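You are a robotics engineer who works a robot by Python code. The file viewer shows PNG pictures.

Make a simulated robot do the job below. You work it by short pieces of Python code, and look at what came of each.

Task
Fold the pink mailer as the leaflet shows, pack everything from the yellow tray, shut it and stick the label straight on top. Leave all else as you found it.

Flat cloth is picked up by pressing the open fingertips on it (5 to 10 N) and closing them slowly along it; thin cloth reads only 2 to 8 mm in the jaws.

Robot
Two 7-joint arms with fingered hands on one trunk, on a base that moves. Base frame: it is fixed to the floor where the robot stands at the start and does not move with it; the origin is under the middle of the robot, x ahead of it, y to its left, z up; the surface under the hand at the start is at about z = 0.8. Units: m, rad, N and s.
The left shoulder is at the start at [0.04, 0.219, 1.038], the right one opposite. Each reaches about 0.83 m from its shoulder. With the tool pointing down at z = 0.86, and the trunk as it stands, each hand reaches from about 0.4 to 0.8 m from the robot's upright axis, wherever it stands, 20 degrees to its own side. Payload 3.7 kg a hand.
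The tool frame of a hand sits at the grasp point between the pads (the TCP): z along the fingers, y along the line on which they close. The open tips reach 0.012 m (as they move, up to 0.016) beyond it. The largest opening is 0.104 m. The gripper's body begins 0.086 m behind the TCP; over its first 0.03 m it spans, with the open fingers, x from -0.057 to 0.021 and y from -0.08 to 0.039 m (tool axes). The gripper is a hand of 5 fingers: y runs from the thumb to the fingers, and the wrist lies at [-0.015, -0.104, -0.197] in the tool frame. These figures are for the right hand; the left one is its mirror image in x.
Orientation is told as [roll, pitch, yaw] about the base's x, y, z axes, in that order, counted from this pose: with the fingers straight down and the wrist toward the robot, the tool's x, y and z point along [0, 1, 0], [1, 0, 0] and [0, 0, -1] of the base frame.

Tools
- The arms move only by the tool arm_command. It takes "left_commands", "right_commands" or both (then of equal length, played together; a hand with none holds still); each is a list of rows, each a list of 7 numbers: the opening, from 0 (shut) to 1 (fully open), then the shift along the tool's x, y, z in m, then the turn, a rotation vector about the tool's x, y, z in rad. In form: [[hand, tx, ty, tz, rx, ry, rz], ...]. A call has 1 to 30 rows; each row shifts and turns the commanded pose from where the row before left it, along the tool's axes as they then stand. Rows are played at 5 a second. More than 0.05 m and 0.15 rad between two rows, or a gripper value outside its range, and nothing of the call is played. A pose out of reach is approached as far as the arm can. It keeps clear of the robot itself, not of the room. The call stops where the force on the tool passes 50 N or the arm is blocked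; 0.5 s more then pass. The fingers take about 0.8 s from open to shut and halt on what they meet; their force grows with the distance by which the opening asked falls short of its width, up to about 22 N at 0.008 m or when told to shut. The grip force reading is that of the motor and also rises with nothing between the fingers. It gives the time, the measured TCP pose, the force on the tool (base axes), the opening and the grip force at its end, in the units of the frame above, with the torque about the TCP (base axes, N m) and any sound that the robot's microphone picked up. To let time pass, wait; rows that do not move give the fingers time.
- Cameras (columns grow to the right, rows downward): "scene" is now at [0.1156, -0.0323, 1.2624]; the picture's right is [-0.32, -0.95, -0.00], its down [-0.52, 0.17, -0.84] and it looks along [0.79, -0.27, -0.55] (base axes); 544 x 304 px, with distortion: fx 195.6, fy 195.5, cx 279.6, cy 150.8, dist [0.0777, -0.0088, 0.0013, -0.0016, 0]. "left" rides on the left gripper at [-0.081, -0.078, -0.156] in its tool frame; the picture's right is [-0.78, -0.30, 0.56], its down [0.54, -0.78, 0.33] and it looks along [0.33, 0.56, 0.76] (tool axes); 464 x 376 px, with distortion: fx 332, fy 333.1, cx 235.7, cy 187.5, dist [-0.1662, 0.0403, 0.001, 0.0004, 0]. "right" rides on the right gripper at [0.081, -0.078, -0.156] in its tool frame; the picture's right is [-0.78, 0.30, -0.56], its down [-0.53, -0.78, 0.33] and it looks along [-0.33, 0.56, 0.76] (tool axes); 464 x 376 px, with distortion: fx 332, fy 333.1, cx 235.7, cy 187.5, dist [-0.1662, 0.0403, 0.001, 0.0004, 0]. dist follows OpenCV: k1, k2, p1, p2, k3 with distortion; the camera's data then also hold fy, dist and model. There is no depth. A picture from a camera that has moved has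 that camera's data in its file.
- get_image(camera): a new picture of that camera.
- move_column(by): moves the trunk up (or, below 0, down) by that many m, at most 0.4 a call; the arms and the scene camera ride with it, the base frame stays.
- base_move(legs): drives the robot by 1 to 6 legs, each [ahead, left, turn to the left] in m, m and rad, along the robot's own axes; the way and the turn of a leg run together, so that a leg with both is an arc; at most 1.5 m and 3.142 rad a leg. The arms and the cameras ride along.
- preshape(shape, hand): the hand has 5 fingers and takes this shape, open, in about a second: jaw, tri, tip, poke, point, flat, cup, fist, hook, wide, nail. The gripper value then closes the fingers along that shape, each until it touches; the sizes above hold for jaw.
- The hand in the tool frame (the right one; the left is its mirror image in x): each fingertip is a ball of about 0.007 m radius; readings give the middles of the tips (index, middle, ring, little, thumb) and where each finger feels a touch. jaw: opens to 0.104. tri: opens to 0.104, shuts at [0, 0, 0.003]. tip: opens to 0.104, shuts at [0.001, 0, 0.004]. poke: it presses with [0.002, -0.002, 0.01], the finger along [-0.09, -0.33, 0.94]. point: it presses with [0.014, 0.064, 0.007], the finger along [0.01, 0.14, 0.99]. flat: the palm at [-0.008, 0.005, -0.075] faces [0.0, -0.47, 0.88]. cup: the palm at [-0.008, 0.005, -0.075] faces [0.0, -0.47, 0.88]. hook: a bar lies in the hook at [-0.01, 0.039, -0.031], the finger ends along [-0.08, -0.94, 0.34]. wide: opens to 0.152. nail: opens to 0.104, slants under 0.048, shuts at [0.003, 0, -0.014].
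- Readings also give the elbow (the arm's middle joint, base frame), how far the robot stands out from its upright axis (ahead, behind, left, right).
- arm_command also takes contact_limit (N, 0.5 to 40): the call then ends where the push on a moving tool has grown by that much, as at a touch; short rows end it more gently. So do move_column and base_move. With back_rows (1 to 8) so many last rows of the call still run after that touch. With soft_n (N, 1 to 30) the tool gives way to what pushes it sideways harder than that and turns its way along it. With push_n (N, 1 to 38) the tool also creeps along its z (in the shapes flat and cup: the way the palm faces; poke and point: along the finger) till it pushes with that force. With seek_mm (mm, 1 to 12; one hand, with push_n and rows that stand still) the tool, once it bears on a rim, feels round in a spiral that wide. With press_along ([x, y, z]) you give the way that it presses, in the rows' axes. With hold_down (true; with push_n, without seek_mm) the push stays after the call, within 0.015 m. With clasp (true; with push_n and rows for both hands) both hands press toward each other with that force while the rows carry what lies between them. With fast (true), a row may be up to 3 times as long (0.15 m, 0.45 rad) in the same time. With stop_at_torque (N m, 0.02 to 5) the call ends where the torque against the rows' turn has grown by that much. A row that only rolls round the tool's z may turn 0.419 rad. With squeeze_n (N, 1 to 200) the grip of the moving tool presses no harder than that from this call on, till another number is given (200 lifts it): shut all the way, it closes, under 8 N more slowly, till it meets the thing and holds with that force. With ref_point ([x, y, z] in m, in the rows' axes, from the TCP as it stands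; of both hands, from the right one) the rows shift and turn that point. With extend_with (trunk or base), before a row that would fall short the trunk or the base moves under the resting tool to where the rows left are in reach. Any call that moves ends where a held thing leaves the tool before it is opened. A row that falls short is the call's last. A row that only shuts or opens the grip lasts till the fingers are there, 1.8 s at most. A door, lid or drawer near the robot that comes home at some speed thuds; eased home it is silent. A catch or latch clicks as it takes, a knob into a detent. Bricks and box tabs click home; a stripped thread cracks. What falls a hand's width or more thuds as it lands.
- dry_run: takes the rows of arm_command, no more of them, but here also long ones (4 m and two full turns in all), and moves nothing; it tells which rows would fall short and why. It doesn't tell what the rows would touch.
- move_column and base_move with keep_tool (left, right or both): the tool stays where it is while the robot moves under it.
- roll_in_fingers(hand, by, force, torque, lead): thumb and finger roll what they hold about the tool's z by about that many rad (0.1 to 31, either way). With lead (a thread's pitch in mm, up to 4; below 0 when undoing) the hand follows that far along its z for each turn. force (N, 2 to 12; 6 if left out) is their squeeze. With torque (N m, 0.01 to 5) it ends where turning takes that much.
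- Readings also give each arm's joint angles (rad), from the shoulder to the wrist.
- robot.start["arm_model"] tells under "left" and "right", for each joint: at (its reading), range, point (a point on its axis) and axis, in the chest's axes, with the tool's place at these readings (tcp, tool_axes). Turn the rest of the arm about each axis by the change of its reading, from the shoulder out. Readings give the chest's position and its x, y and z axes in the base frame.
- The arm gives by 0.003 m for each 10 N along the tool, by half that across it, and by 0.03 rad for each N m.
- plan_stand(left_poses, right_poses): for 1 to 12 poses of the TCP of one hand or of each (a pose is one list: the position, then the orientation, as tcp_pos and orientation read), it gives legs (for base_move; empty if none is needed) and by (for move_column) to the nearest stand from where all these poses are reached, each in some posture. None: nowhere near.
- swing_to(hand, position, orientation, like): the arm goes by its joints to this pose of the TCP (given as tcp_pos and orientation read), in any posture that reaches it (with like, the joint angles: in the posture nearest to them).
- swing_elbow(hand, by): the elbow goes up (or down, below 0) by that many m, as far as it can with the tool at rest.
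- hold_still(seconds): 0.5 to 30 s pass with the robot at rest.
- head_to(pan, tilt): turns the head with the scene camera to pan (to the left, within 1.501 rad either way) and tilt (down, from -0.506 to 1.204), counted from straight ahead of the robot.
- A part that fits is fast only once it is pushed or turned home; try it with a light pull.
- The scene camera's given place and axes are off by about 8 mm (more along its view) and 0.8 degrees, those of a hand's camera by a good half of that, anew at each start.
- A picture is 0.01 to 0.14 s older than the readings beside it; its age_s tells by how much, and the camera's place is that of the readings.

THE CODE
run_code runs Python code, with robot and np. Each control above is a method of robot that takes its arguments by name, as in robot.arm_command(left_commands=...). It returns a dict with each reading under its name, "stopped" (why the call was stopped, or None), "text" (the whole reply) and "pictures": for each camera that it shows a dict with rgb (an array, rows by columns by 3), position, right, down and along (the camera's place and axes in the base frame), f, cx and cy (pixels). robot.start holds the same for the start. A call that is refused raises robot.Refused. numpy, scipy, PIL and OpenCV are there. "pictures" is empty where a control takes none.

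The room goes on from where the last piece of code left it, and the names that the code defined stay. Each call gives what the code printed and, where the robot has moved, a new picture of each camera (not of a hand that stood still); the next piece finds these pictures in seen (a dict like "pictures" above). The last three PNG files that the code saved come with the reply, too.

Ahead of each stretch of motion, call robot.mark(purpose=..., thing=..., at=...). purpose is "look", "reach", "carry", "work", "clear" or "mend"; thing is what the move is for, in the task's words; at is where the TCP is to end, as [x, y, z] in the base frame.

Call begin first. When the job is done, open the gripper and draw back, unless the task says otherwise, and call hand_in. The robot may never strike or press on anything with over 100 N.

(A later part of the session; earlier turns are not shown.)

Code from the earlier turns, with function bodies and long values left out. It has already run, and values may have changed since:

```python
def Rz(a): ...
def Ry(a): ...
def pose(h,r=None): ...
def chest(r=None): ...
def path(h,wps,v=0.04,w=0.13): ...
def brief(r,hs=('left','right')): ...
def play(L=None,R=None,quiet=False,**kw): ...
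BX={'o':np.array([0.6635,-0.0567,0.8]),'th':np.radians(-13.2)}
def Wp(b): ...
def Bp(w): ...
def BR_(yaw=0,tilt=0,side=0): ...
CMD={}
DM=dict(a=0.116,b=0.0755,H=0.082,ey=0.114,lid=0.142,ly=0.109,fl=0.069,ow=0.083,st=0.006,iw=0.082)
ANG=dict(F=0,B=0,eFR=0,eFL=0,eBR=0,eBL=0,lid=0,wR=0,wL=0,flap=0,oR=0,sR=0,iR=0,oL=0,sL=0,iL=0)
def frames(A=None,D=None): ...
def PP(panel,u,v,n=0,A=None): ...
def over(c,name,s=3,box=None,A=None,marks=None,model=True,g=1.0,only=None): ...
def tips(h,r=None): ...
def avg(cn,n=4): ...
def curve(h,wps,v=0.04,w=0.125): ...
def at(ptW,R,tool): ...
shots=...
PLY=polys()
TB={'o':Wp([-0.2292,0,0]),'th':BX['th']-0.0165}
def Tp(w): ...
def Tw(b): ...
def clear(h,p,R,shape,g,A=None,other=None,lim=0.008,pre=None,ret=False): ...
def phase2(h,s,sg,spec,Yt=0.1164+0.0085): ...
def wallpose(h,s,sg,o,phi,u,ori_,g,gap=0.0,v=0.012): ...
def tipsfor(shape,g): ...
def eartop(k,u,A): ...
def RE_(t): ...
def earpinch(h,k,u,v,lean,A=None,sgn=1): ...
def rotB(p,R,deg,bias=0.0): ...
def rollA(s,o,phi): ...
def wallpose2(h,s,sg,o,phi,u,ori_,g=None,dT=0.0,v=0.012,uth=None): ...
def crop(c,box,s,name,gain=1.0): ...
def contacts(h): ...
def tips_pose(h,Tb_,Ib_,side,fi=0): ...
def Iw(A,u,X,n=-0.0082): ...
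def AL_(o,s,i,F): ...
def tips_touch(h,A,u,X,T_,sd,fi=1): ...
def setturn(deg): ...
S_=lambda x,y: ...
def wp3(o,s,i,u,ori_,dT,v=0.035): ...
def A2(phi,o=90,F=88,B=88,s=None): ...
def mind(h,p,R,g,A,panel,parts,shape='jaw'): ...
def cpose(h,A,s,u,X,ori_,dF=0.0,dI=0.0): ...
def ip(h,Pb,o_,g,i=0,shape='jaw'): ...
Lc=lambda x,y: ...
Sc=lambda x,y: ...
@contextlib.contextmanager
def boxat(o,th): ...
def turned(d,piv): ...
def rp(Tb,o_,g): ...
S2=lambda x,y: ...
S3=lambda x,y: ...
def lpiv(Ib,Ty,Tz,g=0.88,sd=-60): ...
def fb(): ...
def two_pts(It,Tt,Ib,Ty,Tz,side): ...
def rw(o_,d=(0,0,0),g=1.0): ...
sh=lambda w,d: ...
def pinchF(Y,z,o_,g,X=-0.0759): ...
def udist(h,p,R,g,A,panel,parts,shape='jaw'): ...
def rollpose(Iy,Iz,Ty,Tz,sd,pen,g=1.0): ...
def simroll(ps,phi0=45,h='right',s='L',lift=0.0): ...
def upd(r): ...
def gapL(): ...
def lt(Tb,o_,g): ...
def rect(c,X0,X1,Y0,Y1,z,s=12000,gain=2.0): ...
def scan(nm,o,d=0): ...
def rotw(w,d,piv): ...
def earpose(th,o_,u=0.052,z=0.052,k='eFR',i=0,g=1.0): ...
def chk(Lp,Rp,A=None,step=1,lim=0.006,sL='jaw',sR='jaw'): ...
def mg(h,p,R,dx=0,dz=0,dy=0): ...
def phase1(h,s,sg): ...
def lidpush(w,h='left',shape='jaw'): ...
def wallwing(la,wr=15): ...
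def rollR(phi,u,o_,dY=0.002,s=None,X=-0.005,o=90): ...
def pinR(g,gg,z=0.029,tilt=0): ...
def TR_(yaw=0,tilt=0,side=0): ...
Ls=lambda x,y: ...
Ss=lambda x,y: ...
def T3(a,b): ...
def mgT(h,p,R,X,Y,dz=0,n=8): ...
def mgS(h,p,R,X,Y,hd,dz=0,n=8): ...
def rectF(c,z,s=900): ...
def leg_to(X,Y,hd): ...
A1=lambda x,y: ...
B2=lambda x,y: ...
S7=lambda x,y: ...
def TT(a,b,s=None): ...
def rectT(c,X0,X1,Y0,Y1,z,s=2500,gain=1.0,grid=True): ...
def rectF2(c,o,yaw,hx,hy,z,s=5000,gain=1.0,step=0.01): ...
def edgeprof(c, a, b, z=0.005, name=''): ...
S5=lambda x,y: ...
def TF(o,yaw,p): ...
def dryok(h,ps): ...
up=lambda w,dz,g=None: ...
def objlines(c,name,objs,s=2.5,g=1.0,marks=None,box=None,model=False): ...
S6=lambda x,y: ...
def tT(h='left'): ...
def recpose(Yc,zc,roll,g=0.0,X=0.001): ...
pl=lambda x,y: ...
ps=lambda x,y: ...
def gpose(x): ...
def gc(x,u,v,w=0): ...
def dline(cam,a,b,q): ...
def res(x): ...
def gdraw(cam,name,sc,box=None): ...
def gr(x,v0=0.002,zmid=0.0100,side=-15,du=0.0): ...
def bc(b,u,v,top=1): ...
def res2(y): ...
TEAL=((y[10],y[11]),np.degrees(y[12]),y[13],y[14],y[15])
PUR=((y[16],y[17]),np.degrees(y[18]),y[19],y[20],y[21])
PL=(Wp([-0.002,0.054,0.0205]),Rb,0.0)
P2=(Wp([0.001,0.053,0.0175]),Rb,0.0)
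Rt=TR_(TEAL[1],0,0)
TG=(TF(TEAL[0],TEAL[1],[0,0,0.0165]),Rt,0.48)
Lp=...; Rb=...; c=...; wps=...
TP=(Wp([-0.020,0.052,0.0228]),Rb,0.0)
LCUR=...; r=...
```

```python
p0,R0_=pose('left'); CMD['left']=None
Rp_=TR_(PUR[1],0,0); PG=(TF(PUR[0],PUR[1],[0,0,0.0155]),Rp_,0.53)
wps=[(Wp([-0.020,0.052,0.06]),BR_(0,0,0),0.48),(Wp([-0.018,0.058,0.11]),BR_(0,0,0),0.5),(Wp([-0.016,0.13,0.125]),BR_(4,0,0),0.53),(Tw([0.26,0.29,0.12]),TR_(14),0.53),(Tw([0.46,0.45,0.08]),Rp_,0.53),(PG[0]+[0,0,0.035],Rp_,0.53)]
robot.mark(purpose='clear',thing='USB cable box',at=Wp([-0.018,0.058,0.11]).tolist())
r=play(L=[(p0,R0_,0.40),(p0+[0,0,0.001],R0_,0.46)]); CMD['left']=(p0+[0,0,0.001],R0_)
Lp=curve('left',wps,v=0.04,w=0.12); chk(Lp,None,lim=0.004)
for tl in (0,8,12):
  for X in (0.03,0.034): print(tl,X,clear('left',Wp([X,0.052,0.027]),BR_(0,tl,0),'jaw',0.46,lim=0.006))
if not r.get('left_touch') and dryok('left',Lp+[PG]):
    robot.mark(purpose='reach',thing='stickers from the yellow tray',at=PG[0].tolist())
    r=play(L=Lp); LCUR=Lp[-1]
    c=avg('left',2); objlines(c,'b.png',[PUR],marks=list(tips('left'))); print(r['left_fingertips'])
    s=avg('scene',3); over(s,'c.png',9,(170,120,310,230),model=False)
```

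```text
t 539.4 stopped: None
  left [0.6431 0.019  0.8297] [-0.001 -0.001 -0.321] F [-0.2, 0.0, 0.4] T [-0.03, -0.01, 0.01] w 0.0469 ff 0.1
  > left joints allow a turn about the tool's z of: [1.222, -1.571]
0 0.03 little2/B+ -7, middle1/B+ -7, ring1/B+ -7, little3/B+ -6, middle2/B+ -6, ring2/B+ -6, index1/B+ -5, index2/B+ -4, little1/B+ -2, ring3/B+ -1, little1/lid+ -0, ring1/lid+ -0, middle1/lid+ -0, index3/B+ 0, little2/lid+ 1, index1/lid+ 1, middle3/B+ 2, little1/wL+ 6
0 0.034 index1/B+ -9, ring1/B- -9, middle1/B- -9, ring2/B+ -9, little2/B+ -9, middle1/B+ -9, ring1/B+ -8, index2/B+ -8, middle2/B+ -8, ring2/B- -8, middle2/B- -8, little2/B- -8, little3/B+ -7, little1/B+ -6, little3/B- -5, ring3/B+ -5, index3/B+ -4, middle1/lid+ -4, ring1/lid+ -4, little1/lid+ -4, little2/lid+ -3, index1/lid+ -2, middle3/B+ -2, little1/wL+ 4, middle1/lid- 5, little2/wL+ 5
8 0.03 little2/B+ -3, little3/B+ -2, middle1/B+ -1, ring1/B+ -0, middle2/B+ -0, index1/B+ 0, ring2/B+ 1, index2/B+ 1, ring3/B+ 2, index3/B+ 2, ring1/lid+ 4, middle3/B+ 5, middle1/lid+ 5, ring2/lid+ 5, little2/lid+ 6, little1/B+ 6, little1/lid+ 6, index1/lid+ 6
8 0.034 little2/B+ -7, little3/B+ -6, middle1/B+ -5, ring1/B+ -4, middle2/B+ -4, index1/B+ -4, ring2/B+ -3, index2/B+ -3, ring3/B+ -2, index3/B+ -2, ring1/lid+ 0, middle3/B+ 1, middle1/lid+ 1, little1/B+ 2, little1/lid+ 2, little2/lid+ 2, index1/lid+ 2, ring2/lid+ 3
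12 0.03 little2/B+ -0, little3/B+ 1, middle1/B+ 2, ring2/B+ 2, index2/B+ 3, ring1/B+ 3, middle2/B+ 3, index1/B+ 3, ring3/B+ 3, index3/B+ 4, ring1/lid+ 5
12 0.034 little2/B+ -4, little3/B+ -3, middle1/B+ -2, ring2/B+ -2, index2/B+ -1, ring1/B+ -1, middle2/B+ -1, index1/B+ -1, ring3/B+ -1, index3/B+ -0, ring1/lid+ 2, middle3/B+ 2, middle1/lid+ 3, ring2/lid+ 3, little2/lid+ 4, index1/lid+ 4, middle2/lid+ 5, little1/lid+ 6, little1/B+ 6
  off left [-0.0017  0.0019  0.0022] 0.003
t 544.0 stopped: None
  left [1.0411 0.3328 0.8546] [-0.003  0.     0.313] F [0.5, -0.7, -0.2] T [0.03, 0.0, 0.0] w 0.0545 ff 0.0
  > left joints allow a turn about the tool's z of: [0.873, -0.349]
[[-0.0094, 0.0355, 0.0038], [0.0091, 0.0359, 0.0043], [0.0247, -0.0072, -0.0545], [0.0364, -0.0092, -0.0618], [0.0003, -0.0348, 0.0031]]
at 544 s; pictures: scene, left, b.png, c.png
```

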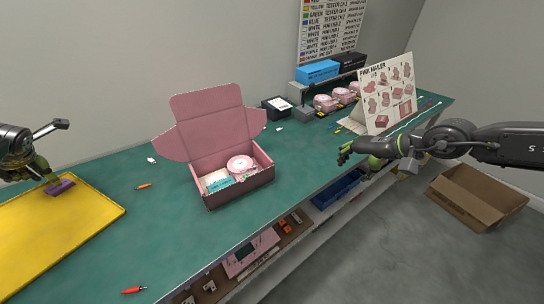

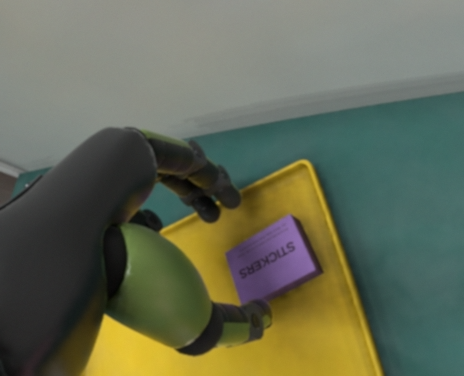

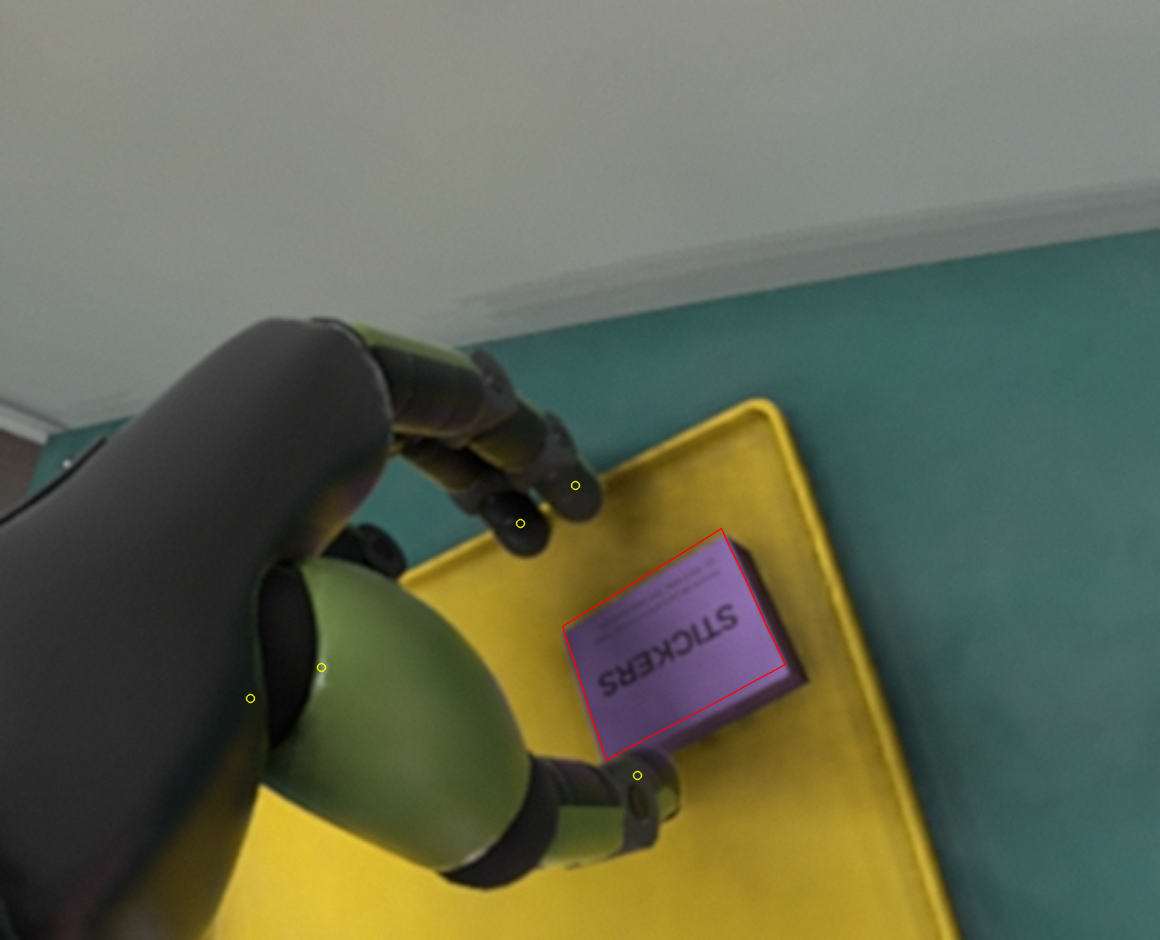

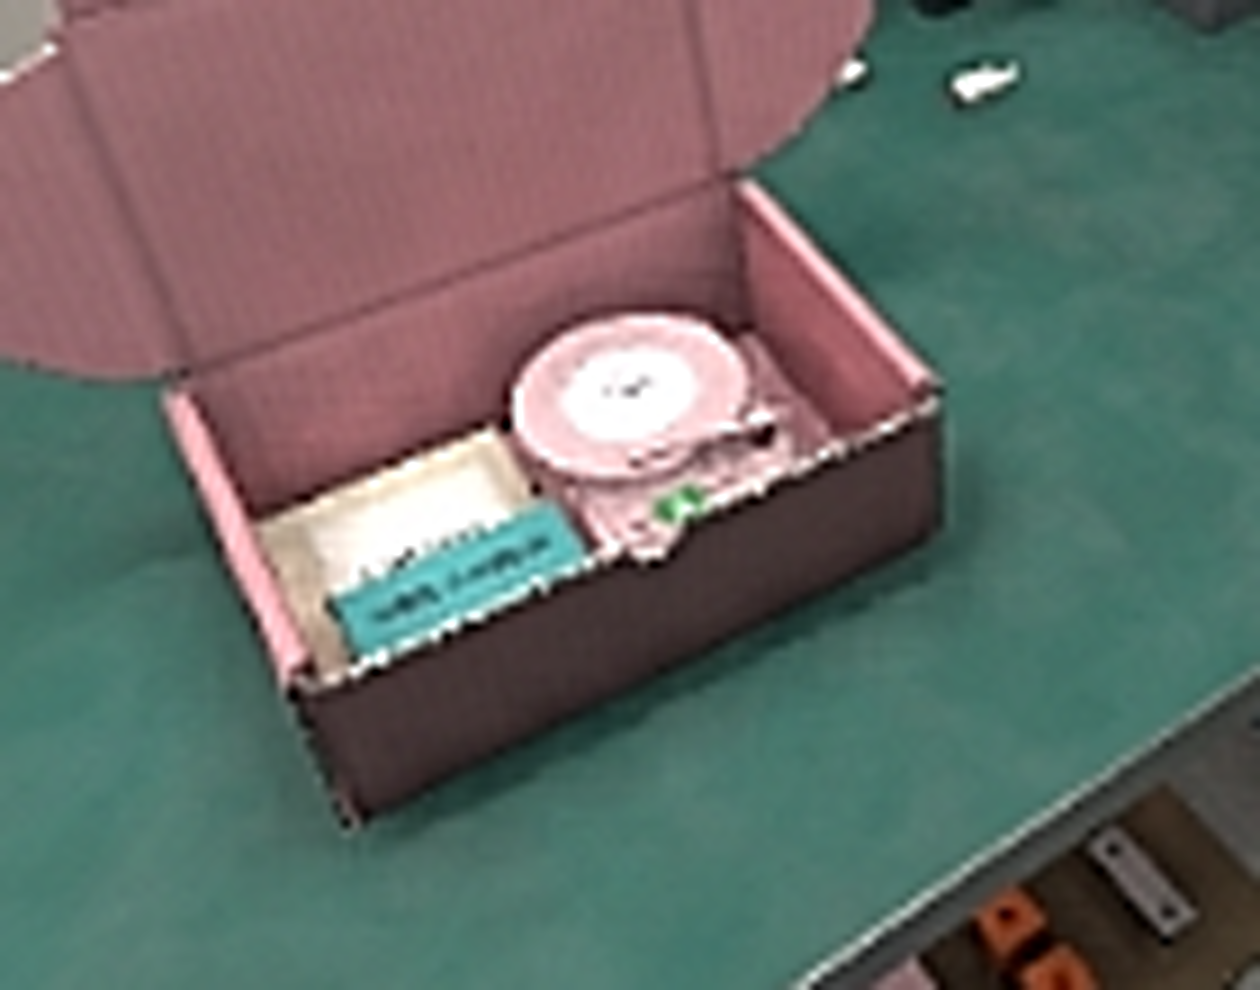

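```python
CMD['left']=LCUR[:2]
PG=(TF(PUR[0],PUR[1],[0.0,-0.001,0.0145]),Rp_,0.53)
r=play(L=path('left',[(PG[0]+[0,0,0.012],Rp_,0.53,0.012),(PG[0],Rp_,0.53,0.005)]),contact_limit=4)
if not r['stopped']:
    CMD['left']=PG[:2]
    r=play(L=[(PG[0],Rp_,0.35),(PG[0],Rp_,0.0)],squeeze_n=7); LCUR=(PG[0],Rp_,0.0)
    zt=Tp(pose('left')[0])[2]; print(zt)
    CMD['left']=PG[:2]
    Rb=BR_(0,0,0); PPl=(Wp([-0.017,0.050,0.0273+zt-0.0025-0.0035]),Rb,0.0)
    wps=[(PG[0]+[0,0,0.03],Rp_,0),(Tw([0.40,0.40,0.10]),TR_(20),0),(Tw([0.23,0.25,0.125]),BR_(5,0,0),0),(Wp([-0.016,0.11,0.125]),Rb,0),(Wp([-0.017,0.055,0.11]),Rb,0),(Wp([-0.017,0.051,0.08]),Rb,0),(PPl[0]+[0,0,0.014],Rb,0)]
    Lp=curve('left',wps,v=0.035,w=0.1); chk([(a,b,0.38) for a,b,_ in Lp]+[(PPl[0],Rb,0.5)],None,lim=0.004)
    ok=0.034<r['left_grip_width']<0.044 and dryok('left',Lp+[PPl])
    if ok:
        robot.mark(purpose='carry',thing='stickers',at=PPl[0].tolist())
        r=play(L=Lp); LCUR=Lp[-1]
        if not r['stopped']:
            CMD['left']=LCUR[:2]
            r=play(L=path('left',[PPl],v=0.005),contact_limit=2.5); LCUR=PPl
        print(Bp(pose('left')[0]))
        c=avg('left',2); over(c,'a.png',2.5,model=False)
```

```text
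off left [-0.002   0.0026  0.0001] 0.003
t 546.0 stopped: None
  left [1.0411 0.3326 0.8165] [-0.003  0.     0.312] F [0.4, 1.6, 0.2] T [-0.02, 0.04, -0.01] w 0.0545 ff 0.0
  > left joints allow a turn about the tool's z of: [0.698, -0.175]
  off left [-0.002   0.0025  0.0004] 0.003
t 547.5 stopped: None
  left [1.0411 0.3325 0.8168] [-0.003  0.     0.313] F [0.3, -0.1, 0.5] T [0.0, 0.0, -0.01] w 0.0354 ff 6.5
  > left_mean force: [0.03, -0.16, 0.22]
  > left_touch: [[-0.0077, 0.0201, 0.0036], [0.0079, 0.0191, 0.0038], -, -, [0.0009, -0.0201, 0.0031]]
  > right_mean force: [-0.15, -0.19, 0.3]
  > left joints allow a turn about the tool's z of: [0.698, -0.175]
0.01487631473764206
  off left [-0.0007  0.0023  0.0019] 0.003
t 552.4 stopped: None
  left [0.647  0.0175 0.854 ] [ 0.002  0.    -0.312] F [0.2, 0.2, 0.2] T [-0.04, 0.0, -0.01] w 0.0362 ff 7.1
  > left_touch: [[-0.0085, 0.0202, 0.0042], [0.0093, 0.0194, 0.0026], -, -, [-0.001, -0.02, 0.0026]]
  > left joints allow a turn about the tool's z of: [4.014, -1.745]
  off left [-0.0008  0.0013  0.0064] 0.002
t 553.6 stopped: stopped in row 3 (left hand): the force on the tool changed by as much as was asked; the commanded pose now lies on the row's line, as far along as the tool got
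  left [0.6469 0.0165 0.8445] [ 0.002  0.    -0.314] F [0.7, 0.0, 1.1] T [-0.01, -0.01, 0.0] w 0.0363 ff 6.7
  > left_touch: [[-0.0087, 0.0189, 0.0039], [0.0091, 0.0191, 0.0026], -, -, [0.0014, -0.0212, 0.0033]]
  > left joints allow a turn about the tool's z of: [4.014, -1.745]
  > stopped in row 3 (left hand): the force on the tool changed by as much as was asked; the commanded pose now lies on the row's line, as far along as the tool got
[-0.0182  0.051   0.0426]
at 554 s; pictures: scene, left, a.png
```

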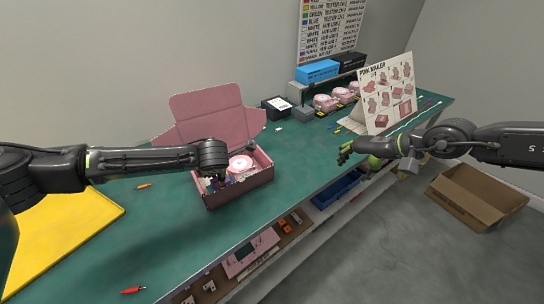

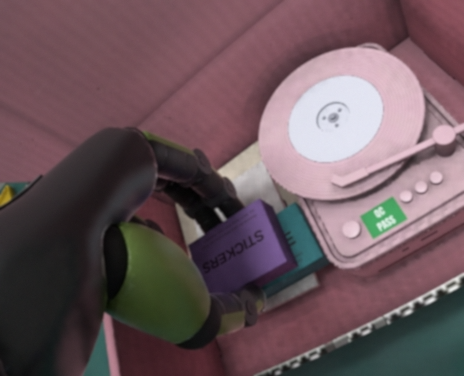

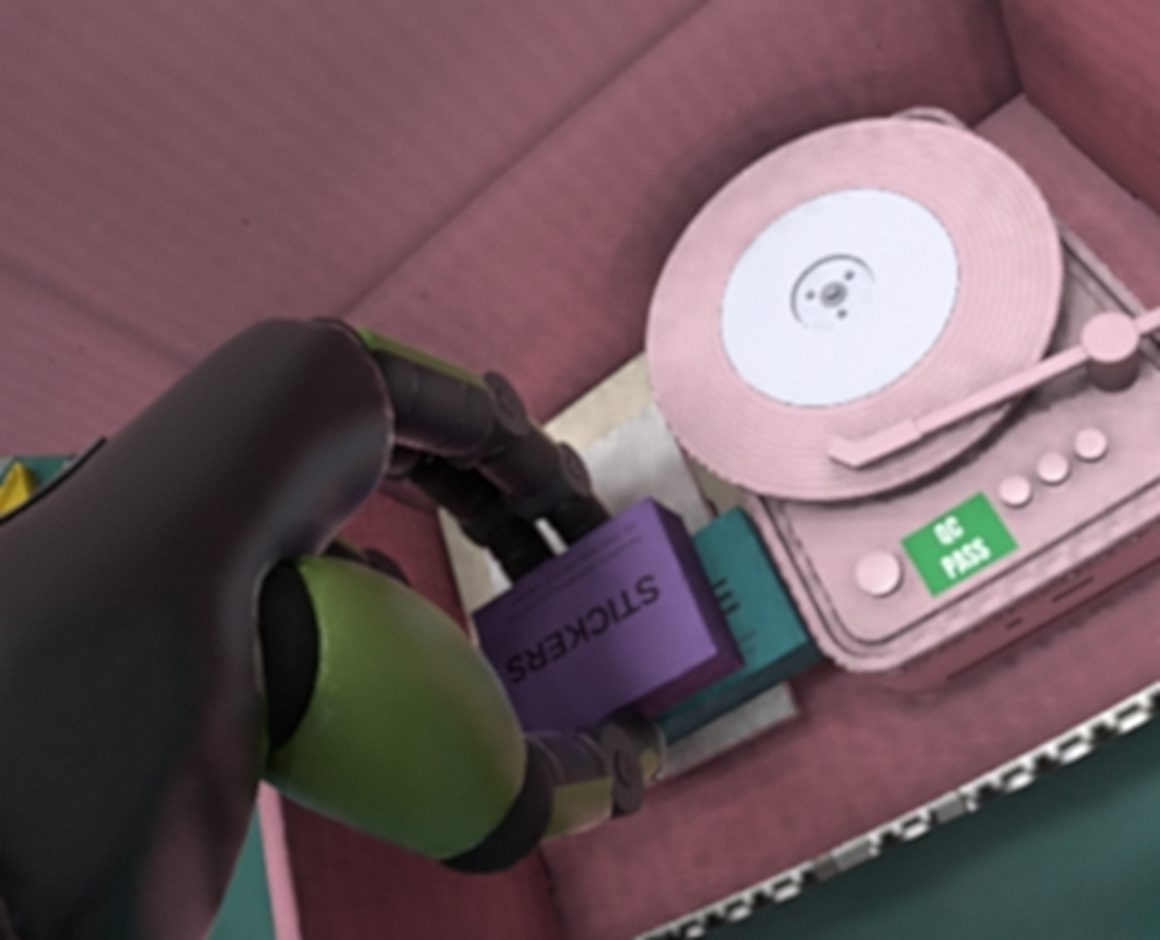

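```python
print(ANG); print(DM)
for k in ('wL','wR','flap','lid','iL','sL','oL','F'): print(k,np.round(PLY[k],4).tolist())
def dens(P_,n=12):
    P_=np.array(P_); return np.concatenate([np.linspace(P_[i],P_[(i+1)%len(P_)],n,endpoint=False) for i in range(len(P_))])
W=dens(PLY['wL'],30)
F0=frames(); print('strip top',(F0['sL']@np.array([0.003,0,0,1]))[:3],'inner',(F0['iL']@np.array([0.0,0,0,1]))[:3],(F0['iL']@np.array([0.08,0,0,1]))[:3],'hinge',F0['lid'][:3,3], 'front top',(F0['F']@np.array([DM['H'],0,0,1]))[:3])
for th in (-10,-5,0,5,10,15,20,30,45):
    out=[]
    for ph in (20,40,60,70,80,85):
        M=frames({'lid':th,'wL':ph})['wL']; X=(M@np.c_[W,np.zeros(len(W)),np.ones(len(W))].T).T[:,:3]
        m=(X[:,1]>0.1075)&(X[:,1]<0.119)&(X[:,0]<0.076)
        out.append('%5.1f'%((X[m,2].min()-0.086)*1000) if m.any() else '  -  ')
    print(th,out)
s=avg('scene',3); over(s,'a.png',8,(140,70,290,190),model=True)
```

```text
{'F': 85, 'B': np.float64(88.3772915551674), 'eFR': 90, 'eFL': 90, 'eBR': 90, 'eBL': 90, 'lid': np.float64(-4.740691545572771), 'wR': 15, 'wL': 0, 'flap': 0, 'oR': np.float64(90.67631690843184), 'sR': 90, 'iR': 90, 'oL': np.float64(88.51542772389976), 'sL': 90, 'iL': 91.5}
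{'a': 0.1164, 'b': 0.0759, 'H': 0.0813, 'ey': 0.1145, 'lid': 0.142, 'ly': 0.107, 'fl': 0.077, 'ow': 0.083, 'st': 0.0066, 'iw': 0.0815}
wL [[0.0, -0.002], [0.02, -0.007], [0.037, -0.019], [0.056, -0.037], [0.074, -0.06], [0.074, -0.109], [0.0, -0.14]]
wR [[0.0, 0.002], [0.02, 0.007], [0.037, 0.019], [0.056, 0.037], [0.074, 0.06], [0.074, 0.109], [0.0, 0.14]]
flap [[0.0, -0.103], [0.065, -0.103], [0.077, -0.091], [0.077, 0.091], [0.065, 0.103], [0.0, 0.103]]
lid [[0.0, -0.107], [0.142, -0.107], [0.142, 0.107], [0.0, 0.107]]
iL [[0.0, -0.0715], [0.082, -0.0685], [0.082, 0.0685], [0.0, 0.0715]]
sL [[0.0, -0.0715], [0.0065, -0.0715], [0.0065, 0.0715], [0.0, 0.0715]]
oL [[0.0, -0.0759], [0.0834, -0.0759], [0.0834, 0.0759], [0.0, 0.0759]]
F [[0.0, -0.1145], [0.0813, -0.1145], [0.0813, -0.011], [0.0733, -0.008], [0.0703, 0.0], [0.0733, 0.008], [0.0813, 0.011], [0.0813, 0.1145], [0.0, 0.1145]]
strip top [-0.      0.1156  0.084 ] inner [-0.      0.112   0.0841] [-0.      0.112   0.0041] hinge [0.0782 0.     0.0823] front top [-0.083  0.     0.082]
-10 ['  1.2', ' -0.0', ' -0.4', ' -0.3', ' -0.3', '  0.9']
-5 ['  0.6', ' -0.5', ' -0.6', ' -0.6', ' -0.5', '  0.4']
0 ['  0.2', ' -0.7', ' -1.0', ' -1.0', ' -0.8', ' -0.1']
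5 [' -0.4', ' -1.0', ' -1.2', ' -1.2', ' -1.1', ' -0.6']
10 [' -0.7', ' -1.2', ' -1.4', ' -1.5', ' -1.4', ' -1.1']
15 [' -1.0', ' -1.5', ' -1.7', ' -1.7', ' -1.7', ' -1.7']
20 [' -1.3', ' -1.7', ' -2.6', ' -3.0', ' -3.3', ' -3.4']
30 [' -1.8', ' -3.3', ' -5.8', ' -6.5', ' -6.9', ' -7.0']
45 [' -3.0', ' -6.3', '-10.9', '-13.5', '-14.9', '-15.2']
at 554 s; pictures: a.png
```

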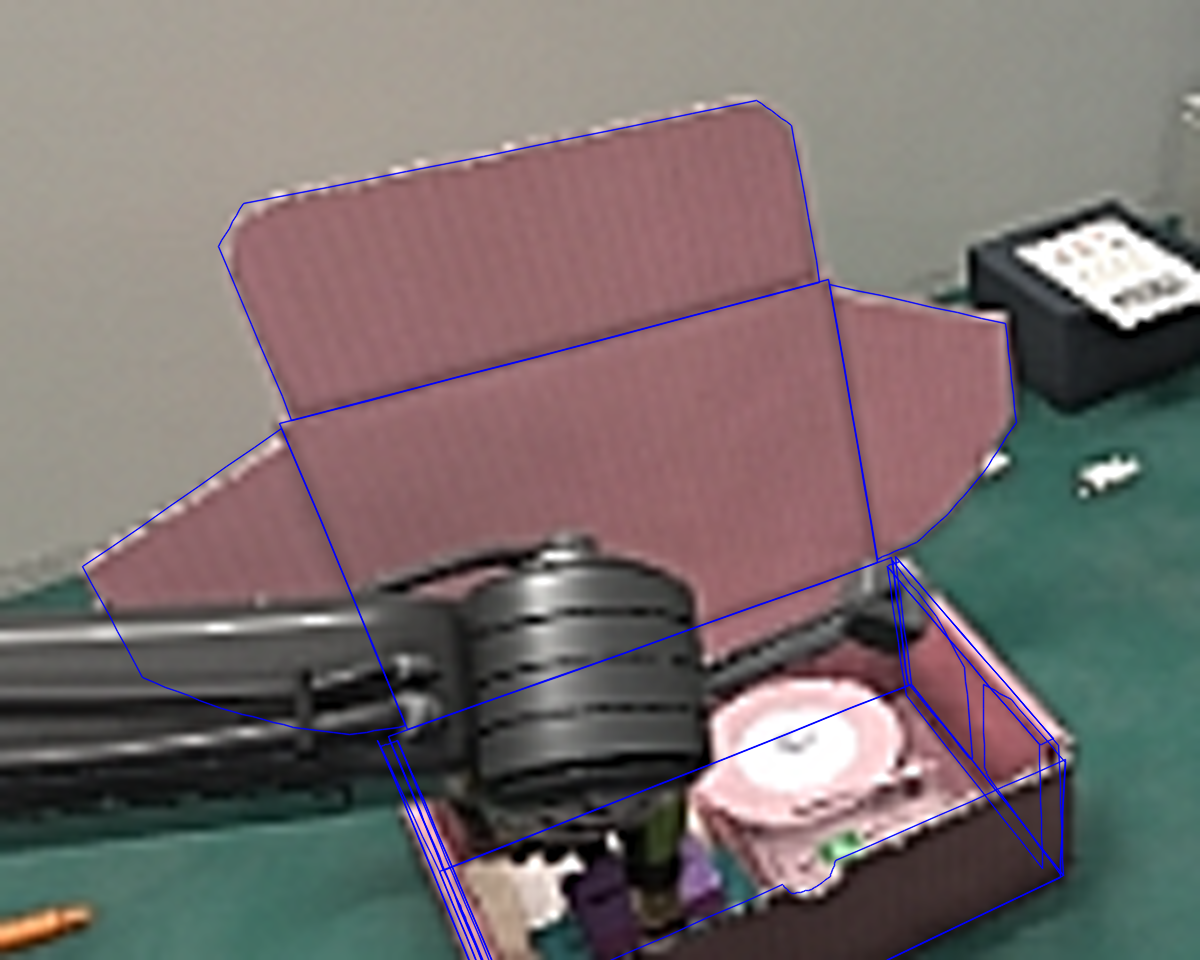

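```python
_tf2=tipsfor
def tipsfor(shape,g):
    if shape=='tri':
        y_=0.0075+0.0515*g
        return np.array([[0.009,y_,0.004],[-0.009,y_,0.004],[-0.025,-0.007,-0.057],[-0.037,-0.009,-0.063],[0,-y_-0.0005,0.003]])
    return _tf2(shape,g)
PC=np.array([0,0,0.0035])
def lidR(th,th0=None):
    # rotation (world) that the lid makes from upright to th
    return Rz(BX['th'])@Ry(-np.radians(th+ANG['B']-90))@Rz(-BX['th'])
def flappin(th,ph,tilt,g=0,rho=0.045,v=0.008,back=0):
    R=BR_(0,tilt,0); p=at(PP('flap',rho,v,0,{'lid':th,'flap':ph}),R,PC); return (p-back*R[:,2],R,g)
def wingpin(h,th,ph,phh,g=0,beta=50,fol=None,r=0.043,u=0.10,back=0):
    sg=1 if h=='left' else -1; k='wL' if h=='left' else 'wR'
    R=lidR(th if fol is None else fol)@BR_(sg*phh,0,-sg*beta)
    p=at(PP(k,r,-sg*u,0,{'lid':th,k:ph}),R,PC); return (p-back*R[:,2],R,g)
print(Bp(wingpin('left',0,0,0)[0]),Bp(wingpin('right',0,90,60)[0]),Bp(wingpin('left',45,90,60)[0]))
ch=chest()
keyL=[('f-app',flappin(-5,0,10,back=0.05)),('f0',flappin(-5,0,10)),('f1',flappin(-3,75,62)),('w-app',wingpin('left',-4,0,5,back=0.05)),('w0',wingpin('left',-4,0,5)),('w1',wingpin('left',0,45,55)),('w2',wingpin('left',0,93,62)),('w3',wingpin('left',48,93,62,fol=25)),('w4',wingpin('left',48,93,62,fol=25,back=0.06))]
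keyR=[('w-app',wingpin('right',-4,12,15,back=0.05)),('w0',wingpin('right',-4,12,15)),('w1',wingpin('right',0,45,55)),('w2',wingpin('right',0,93,62)),('w3',wingpin('right',48,93,62,fol=25)),('w4',wingpin('right',48,93,62,fol=25,back=0.06)),('fl0',(Wp([-0.085,-0.01,0.19]),BR_(0,35,0))),('fl1',(Wp([-0.07,-0.01,0.11]),BR_(0,60,0)))]
print([k for k,_ in keyL],[k for k,_ in keyR])
for X in (-0.33,-0.40):
  for dz in (-0.05,0.03,0.10):
    Y=0.022+(0.21-X)*0.08
    print(X,dz,'L',' '.join(mgS('left',w[0],w[1],X,Y,-4.6,dz) for _,w in keyL),'| R',' '.join(mgS('right',w[0],w[1],X,Y,-4.6,dz) for _,w in keyR))
```

```text
[0.0811 0.1527 0.1845] [ 0.0358 -0.1083  0.1858] [-0.025   0.1083  0.1255]
['f-app', 'f0', 'f1', 'w-app', 'w0', 'w1', 'w2', 'w3', 'w4'] ['w-app', 'w0', 'w1', 'w2', 'w3', 'w4', 'fl0', 'fl1']
-0.33 -0.05 L 0.43 0.48 0.52 0.93 1.00 0.34 0.13 0.31 0.09 | R 0.94 0.92 0.49 0.31 0.29 0.07 0.16 0.35
-0.33 0.03 L 0.48 0.54 0.59 1.10 1.10 0.47 0.26 0.46 0.24 | R 0.91 0.92 0.51 0.29 0.45 0.23 0.24 0.53
-0.33 0.1 L 0.54 0.60 0.69 1.17 1.15 0.59 0.48 0.42 0.42 | R 0.94 0.98 0.60 0.40 0.51 0.41 0.26 0.66
-0.4 -0.05 L 0.25 0.32 0.69 0.84 0.93 0.51 0.33 0.54 0.30 | R 1.03 1.07 0.63 0.44 0.53 0.29 0.37 0.54
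-0.4 0.03 L 0.40 0.41 0.70 0.88 0.92 0.63 0.45 0.60 0.44 | R 1.13 1.05 0.67 0.46 0.65 0.43 0.46 0.71
-0.4 0.1 L 0.45 0.44 0.68 0.83 0.84 0.73 0.56 0.43 0.47 | R 1.10 1.01 0.75 0.57 0.54 0.59 0.47 0.72
at 554 s; pictures: none, as the robot has not moved
```

```python
for tl in (5,15,25,35,45):
    w=flappin(-5,0,tl); print('flap0',tl,clear('left',w[0],w[1],'tri',0,A={'lid':-5,'flap':0},lim=0.004))
for ph,tl in ((20,45),(45,55),(70,62),(85,65)):
    w=flappin(-3,ph,tl); print('flap',ph,tl,clear('left',w[0],w[1],'tri',0,A={'lid':-3,'flap':ph},lim=0.004))
w=flappin(-5,0,12); print('open',clear('left',w[0],w[1],'tri',0.4,A={'lid':-5,'flap':0},lim=0.02))
for be in (50,60):
  print('beta',be)
  for th,ph,phh,fol,g in ((-4,0,5,None,0.35),(-4,0,30,None,0),(0,15,45,None,0),(0,55,58,None,0),(0,93,62,None,0),(25,93,62,12,0),(48,93,62,25,0),(48,93,62,10,0),(48,92,62,25,0.25)):
    A={'lid':th,'wL':ph,'wR':ph,'flap':40}
    l=wingpin('left',th,ph,phh,beta=be,fol=fol); r_=wingpin('right',th,ph,phh,beta=be,fol=fol)
    o=clear('left',l[0],l[1],'tri',g,A=A,other=(r_[0],r_[1],'tri',g),lim=0.008)
    print(th,ph,phh,fol,g,o,'| wrist',Bp(l[0]+l[1]@np.array([0.015,-0.104,-0.197])).round(3))
```

```text
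flap0 5 thumb3/flap+ -0, index3/flap- -0, middle3/flap- -0, ring2/flap- 3, middle2/flap- 4, ring2/flap+ 4
flap0 15 thumb3/flap+ -1, middle3/flap- -1, index3/flap- -1, middle2/flap- 0, index2/flap- 2, ring2/flap- 3, ring2/flap+ 4
flap0 25 middle2/flap- -4, index2/flap- -4, middle3/flap- -2, thumb3/flap+ -1, index3/flap- -1, index1/flap- 3, ring1/flap+ 4
flap0 35 index2/flap- -9, middle2/flap+ -8, middle2/flap- -8, middle3/flap- -6, index2/flap+ -5, index3/flap- -4, thumb3/flap+ -2, index1/flap+ 3
flap0 45 index2/flap- -9, index3/flap- -8, middle3/flap+ -7, middle2/flap+ -7, middle3/flap- -6, index2/flap+ -6, thumb3/flap+ -3
flap 20 45 middle2/flap- -3, index2/flap- -3, middle3/flap- -2, thumb3/flap+ -1, index3/flap- -1, index1/flap- 3, ring1/flap+ 3
flap 45 55 thumb3/flap+ -0, middle3/flap- -0, index3/flap- -0, middle2/flap- 3, ring2/flap+ 3
flap 70 62 thumb3/flap+ -0, index3/flap- -0, middle3/flap- -0, thumb2/flap+ 1
flap 85 65 thumb2/flap+ -4, thumb3/flap+ -2, middle3/flap- -1, index3/flap- -1
open ring2/flap+ 3, ring2/flap- 4, ring1/flap- 5, little1/flap+ 9, little2/flap+ 10, ring3/flap+ 10, little3/flap+ 17, thumb3/flap+ 19, middle2/flap- 19, index3/flap- 19, middle3/flap- 19
beta 50
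-4 0 5 None 0.35  | wrist [-0.018  0.304  0.31 ]
-4 0 30 None 0 middle3/wL- -4, middle2/wL- -4, thumb3/wL+ -1, index3/wL- 2, index2/wL- 4, middle1/wL- 6 | wrist [-0.071  0.239  0.315]
0 15 45 None 0 middle3/wL- -4, middle2/wL- -4, thumb3/wL+ -1, index3/wL- 2, index2/wL- 4, middle1/wL- 6 | wrist [-0.116  0.19   0.305]
0 55 58 None 0 middle3/wL- -1, thumb3/wL+ -0, index3/wL- 0, thumb2/wL+ 3, middle2/wL- 6 | wrist [-0.144  0.13   0.306]
0 93 62 None 0 thumb2/wL+ -8, thumb3/wL+ -6, index3/wL- -5, middle3/wL- 1 | wrist [-0.151  0.09   0.306]
25 93 62 12 0 thumb2/wL+ -6, thumb3/wL+ -5, index3/wL- -5, middle3/wL- 1 | wrist [-0.212  0.09   0.238]
48 93 62 25 0 thumb2/wL+ -5, thumb3/wL+ -5, index3/wL- -5, middle3/wL- 2 | wrist [-0.248  0.09   0.151]
48 93 62 10 0 thumb2/wL+ -5, index3/wL- -5, thumb3/wL+ -5, thumb1/flap+ -1, middle3/wL- 2 | wrist [-0.232  0.09   0.208]
48 92 62 25 0.25 thumb2/wL+ 5, thumb3/wL+ 6, index3/wL- 7 | wrist [-0.248  0.09   0.151]
beta 60
-4 0 5 None 0.35  | wrist [-0.022  0.321  0.28 ]
-4 0 30 None 0 middle2/wL- -4, middle3/wL- -3, thumb3/wL+ -1, index3/wL- 1, index2/wL- 3, middle1/wL- 5 | wrist [-0.083  0.255  0.286]
0 15 45 None 0 middle2/wL- -4, middle3/wL- -3, thumb3/wL+ -1, index3/wL- 1, index2/wL- 3, middle1/wL- 5 | wrist [-0.129  0.203  0.275]
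0 55 58 None 0 middle3/wL- -1, thumb3/wL+ -0, index3/wL- -0, thumb2/wL+ 3, middle2/wL- 6 | wrist [-0.16   0.139  0.276]
0 93 62 None 0 thumb2/wL+ -9, thumb3/wL+ -7, index3/wL- -4, middle3/wL- 1 | wrist [-0.168  0.098  0.277]
25 93 62 12 0 thumb2/wL+ -8, thumb3/wL+ -7, index3/wL- -4, middle3/wL- 1 | wrist [-0.222  0.098  0.205]
48 93 62 25 0 thumb2/wL+ -6, thumb3/wL+ -6, index3/wL- -4, middle3/wL- 1, little2/oL- 7, little2/sL- 7 | wrist [-0.25   0.098  0.117]
48 93 62 10 0 thumb3/wL+ -6, thumb2/wL+ -5, index3/wL- -4, middle3/wL- 1 | wrist [-0.243  0.098  0.176]
48 92 62 25 0.25 thumb2/wL+ 3, thumb3/wL+ 5, index3/wL- 7, little2/oL- 8 | wrist [-0.25   0.099  0.117]
at 554 s; pictures: none, as the robot has not moved
```

```python
p0,R0_=pose('left'); CMD['left']=None
U=(Wp([-0.03,0.05,0.165]),BR_(-8,0,0),0.42)
robot.mark(purpose='clear',thing='stickers',at=U[0].tolist())
r=play(L=[(p0-[0,0,0.001],R0_,0.42),(p0,R0_,0.5)],quiet=True); CMD['left']=(p0,R0_)
print(r.get('left_touch'))
Lp=curve('left',[(Wp([-0.018,0.051,0.07]),BR_(0,0,0),0.5),(Wp([-0.019,0.051,0.11]),BR_(-2,0,0),0.48),U],v=0.035); chk(Lp,None,lim=0.004,sL='tri')
if not r.get('left_touch') and dryok('left',Lp):
    r=play(L=Lp); LCUR=U
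    c=avg('left',2); over(c,'a.png',2.5,model=False)
    s=avg('scene',3); crop(s,(0,140,160,304),6,'b.png')
    print(leg_to(-0.385,0.068,-4.6))
```

```text
None
t 556.6 stopped: None
  left [0.6341 0.0203 0.9671] [-0.002 -0.002 -0.449] F [-0.9, 0.0, 0.1] T [-0.01, 0.01, 0.03] w 0.0422 ff 0.0
  > left joints allow a turn about the tool's z of: [3.84, -1.92]
[0.016372552601628468, -0.17777013077692475, 0.5634581137767323]
at 557 s; pictures: scene, left, a.png, b.png
```

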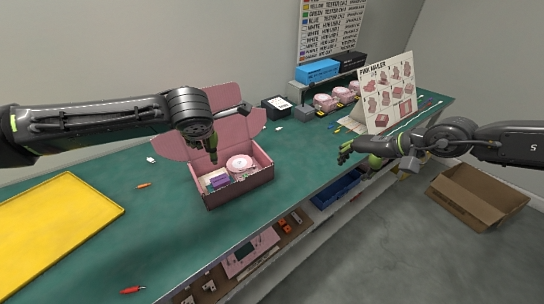

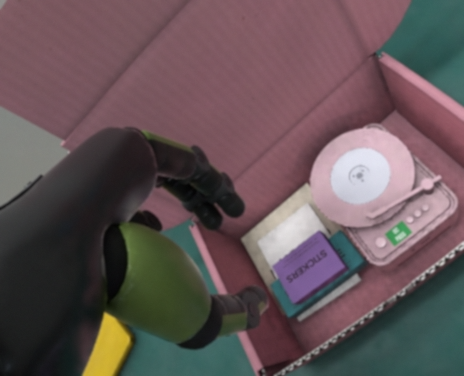

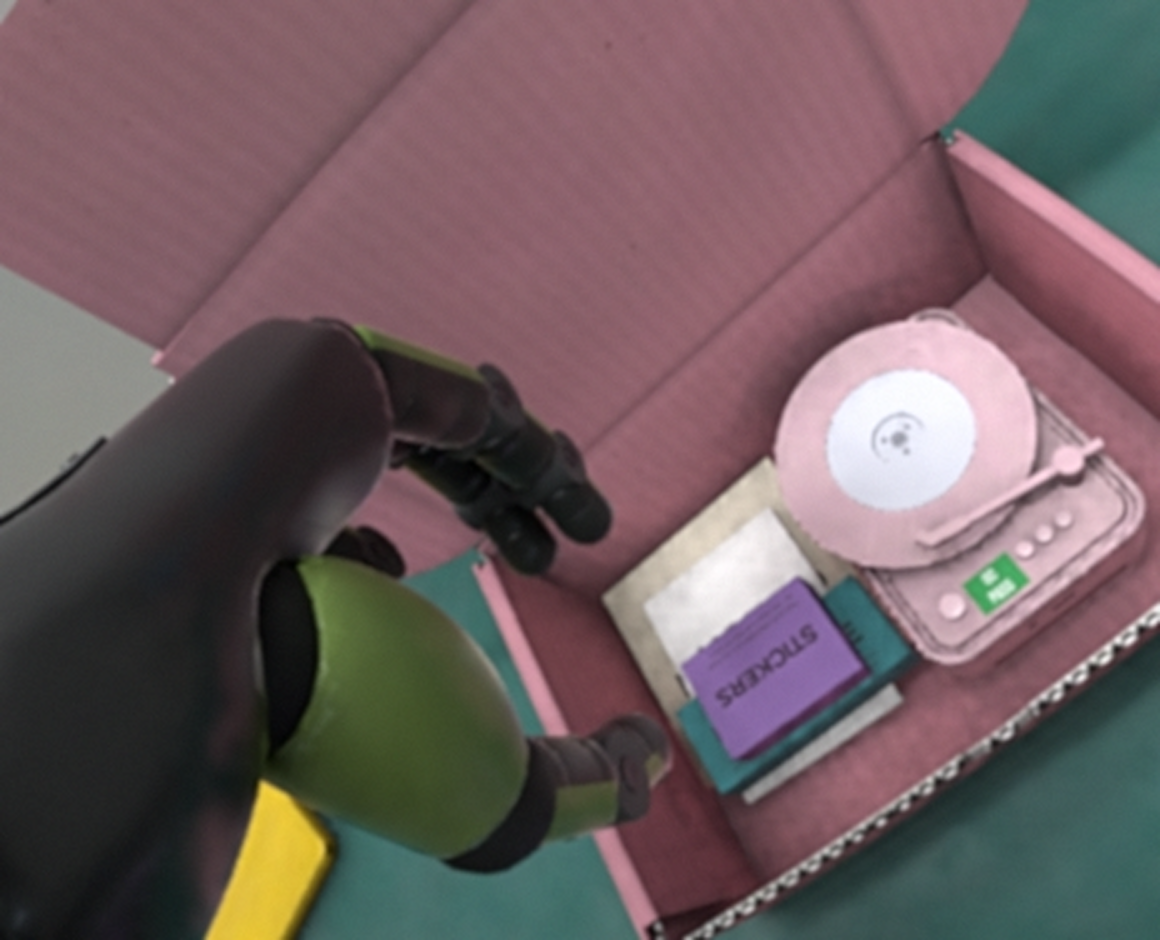

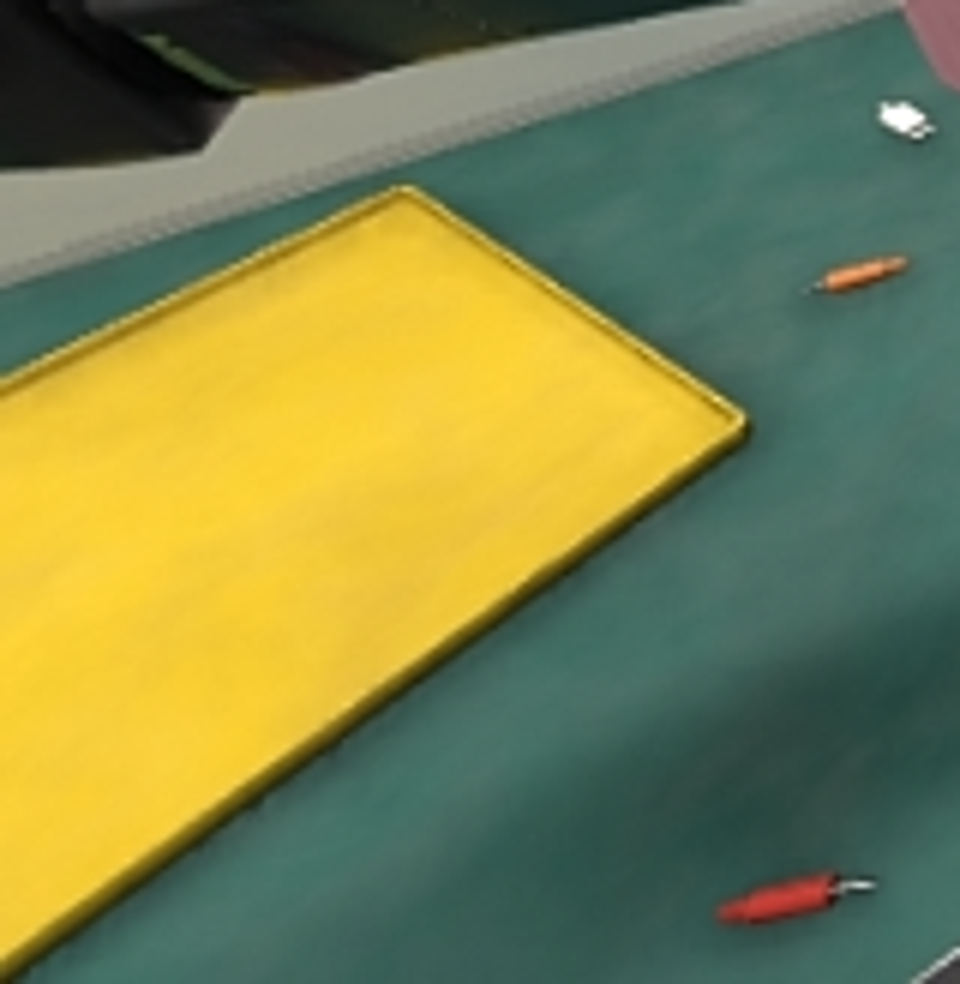

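```python
robot.mark(purpose='reach',thing='lid flap of the pink mailer',at=flappin(-5,0,10)[0].tolist())
r=upd(robot.move_column(by=0.07)); brief(r,())
r=upd(robot.base_move(legs=[leg_to(-0.385,0.068,-4.6)])); brief(r); CMD['left']=CMD['right']=None
x_,y_,h_=r['robot x, y, heading']; print(Tp([x_,y_,0.8]),np.degrees(h_-TB['th']),r['chest position'])
LCUR=pose('left')+(0.42,); RCUR=pose('right')+(0.53,); print(fb(), Bp(LCUR[0]),Bp(RCUR[0]))
C={k:avg(k,3) for k in('scene','left','right')}
over(C['scene'],'a.png',2.5,model=False); over(C['scene'],'b.png',7,(180,70,380,240)); over(C['right'],'c.png',2.5)
```

```text
t 558.0 stopped: None
t 560.5 stopped: None
  left [0.6246 0.1586 1.037 ] [ 0.002 -0.003  0.113] F [0.0, -0.6, 0.3] T [0.01, 0.0, 0.0] w 0.0436 ff 0.0
  right [ 0.4734 -0.2068  1.0105] [ 0.021 -0.17   0.451] F [-0.4, 0.7, -0.3] T [-0.03, -0.02, 0.02] w 0.0549 ff 0.0
[-0.3857  0.0638 -0.0019] -4.798135324482808 [0.0805, 0.1398, 1.1949]
FL [ 0.2 -0.6  0.3] FR [-0.6  0.5 -0.3]
 cL None 
 cR None
None [-0.0833  0.1793  0.2351] [-0.1141 -0.215   0.2086]
at 560 s; pictures: scene, right, left, a.png, b.png, c.png
```

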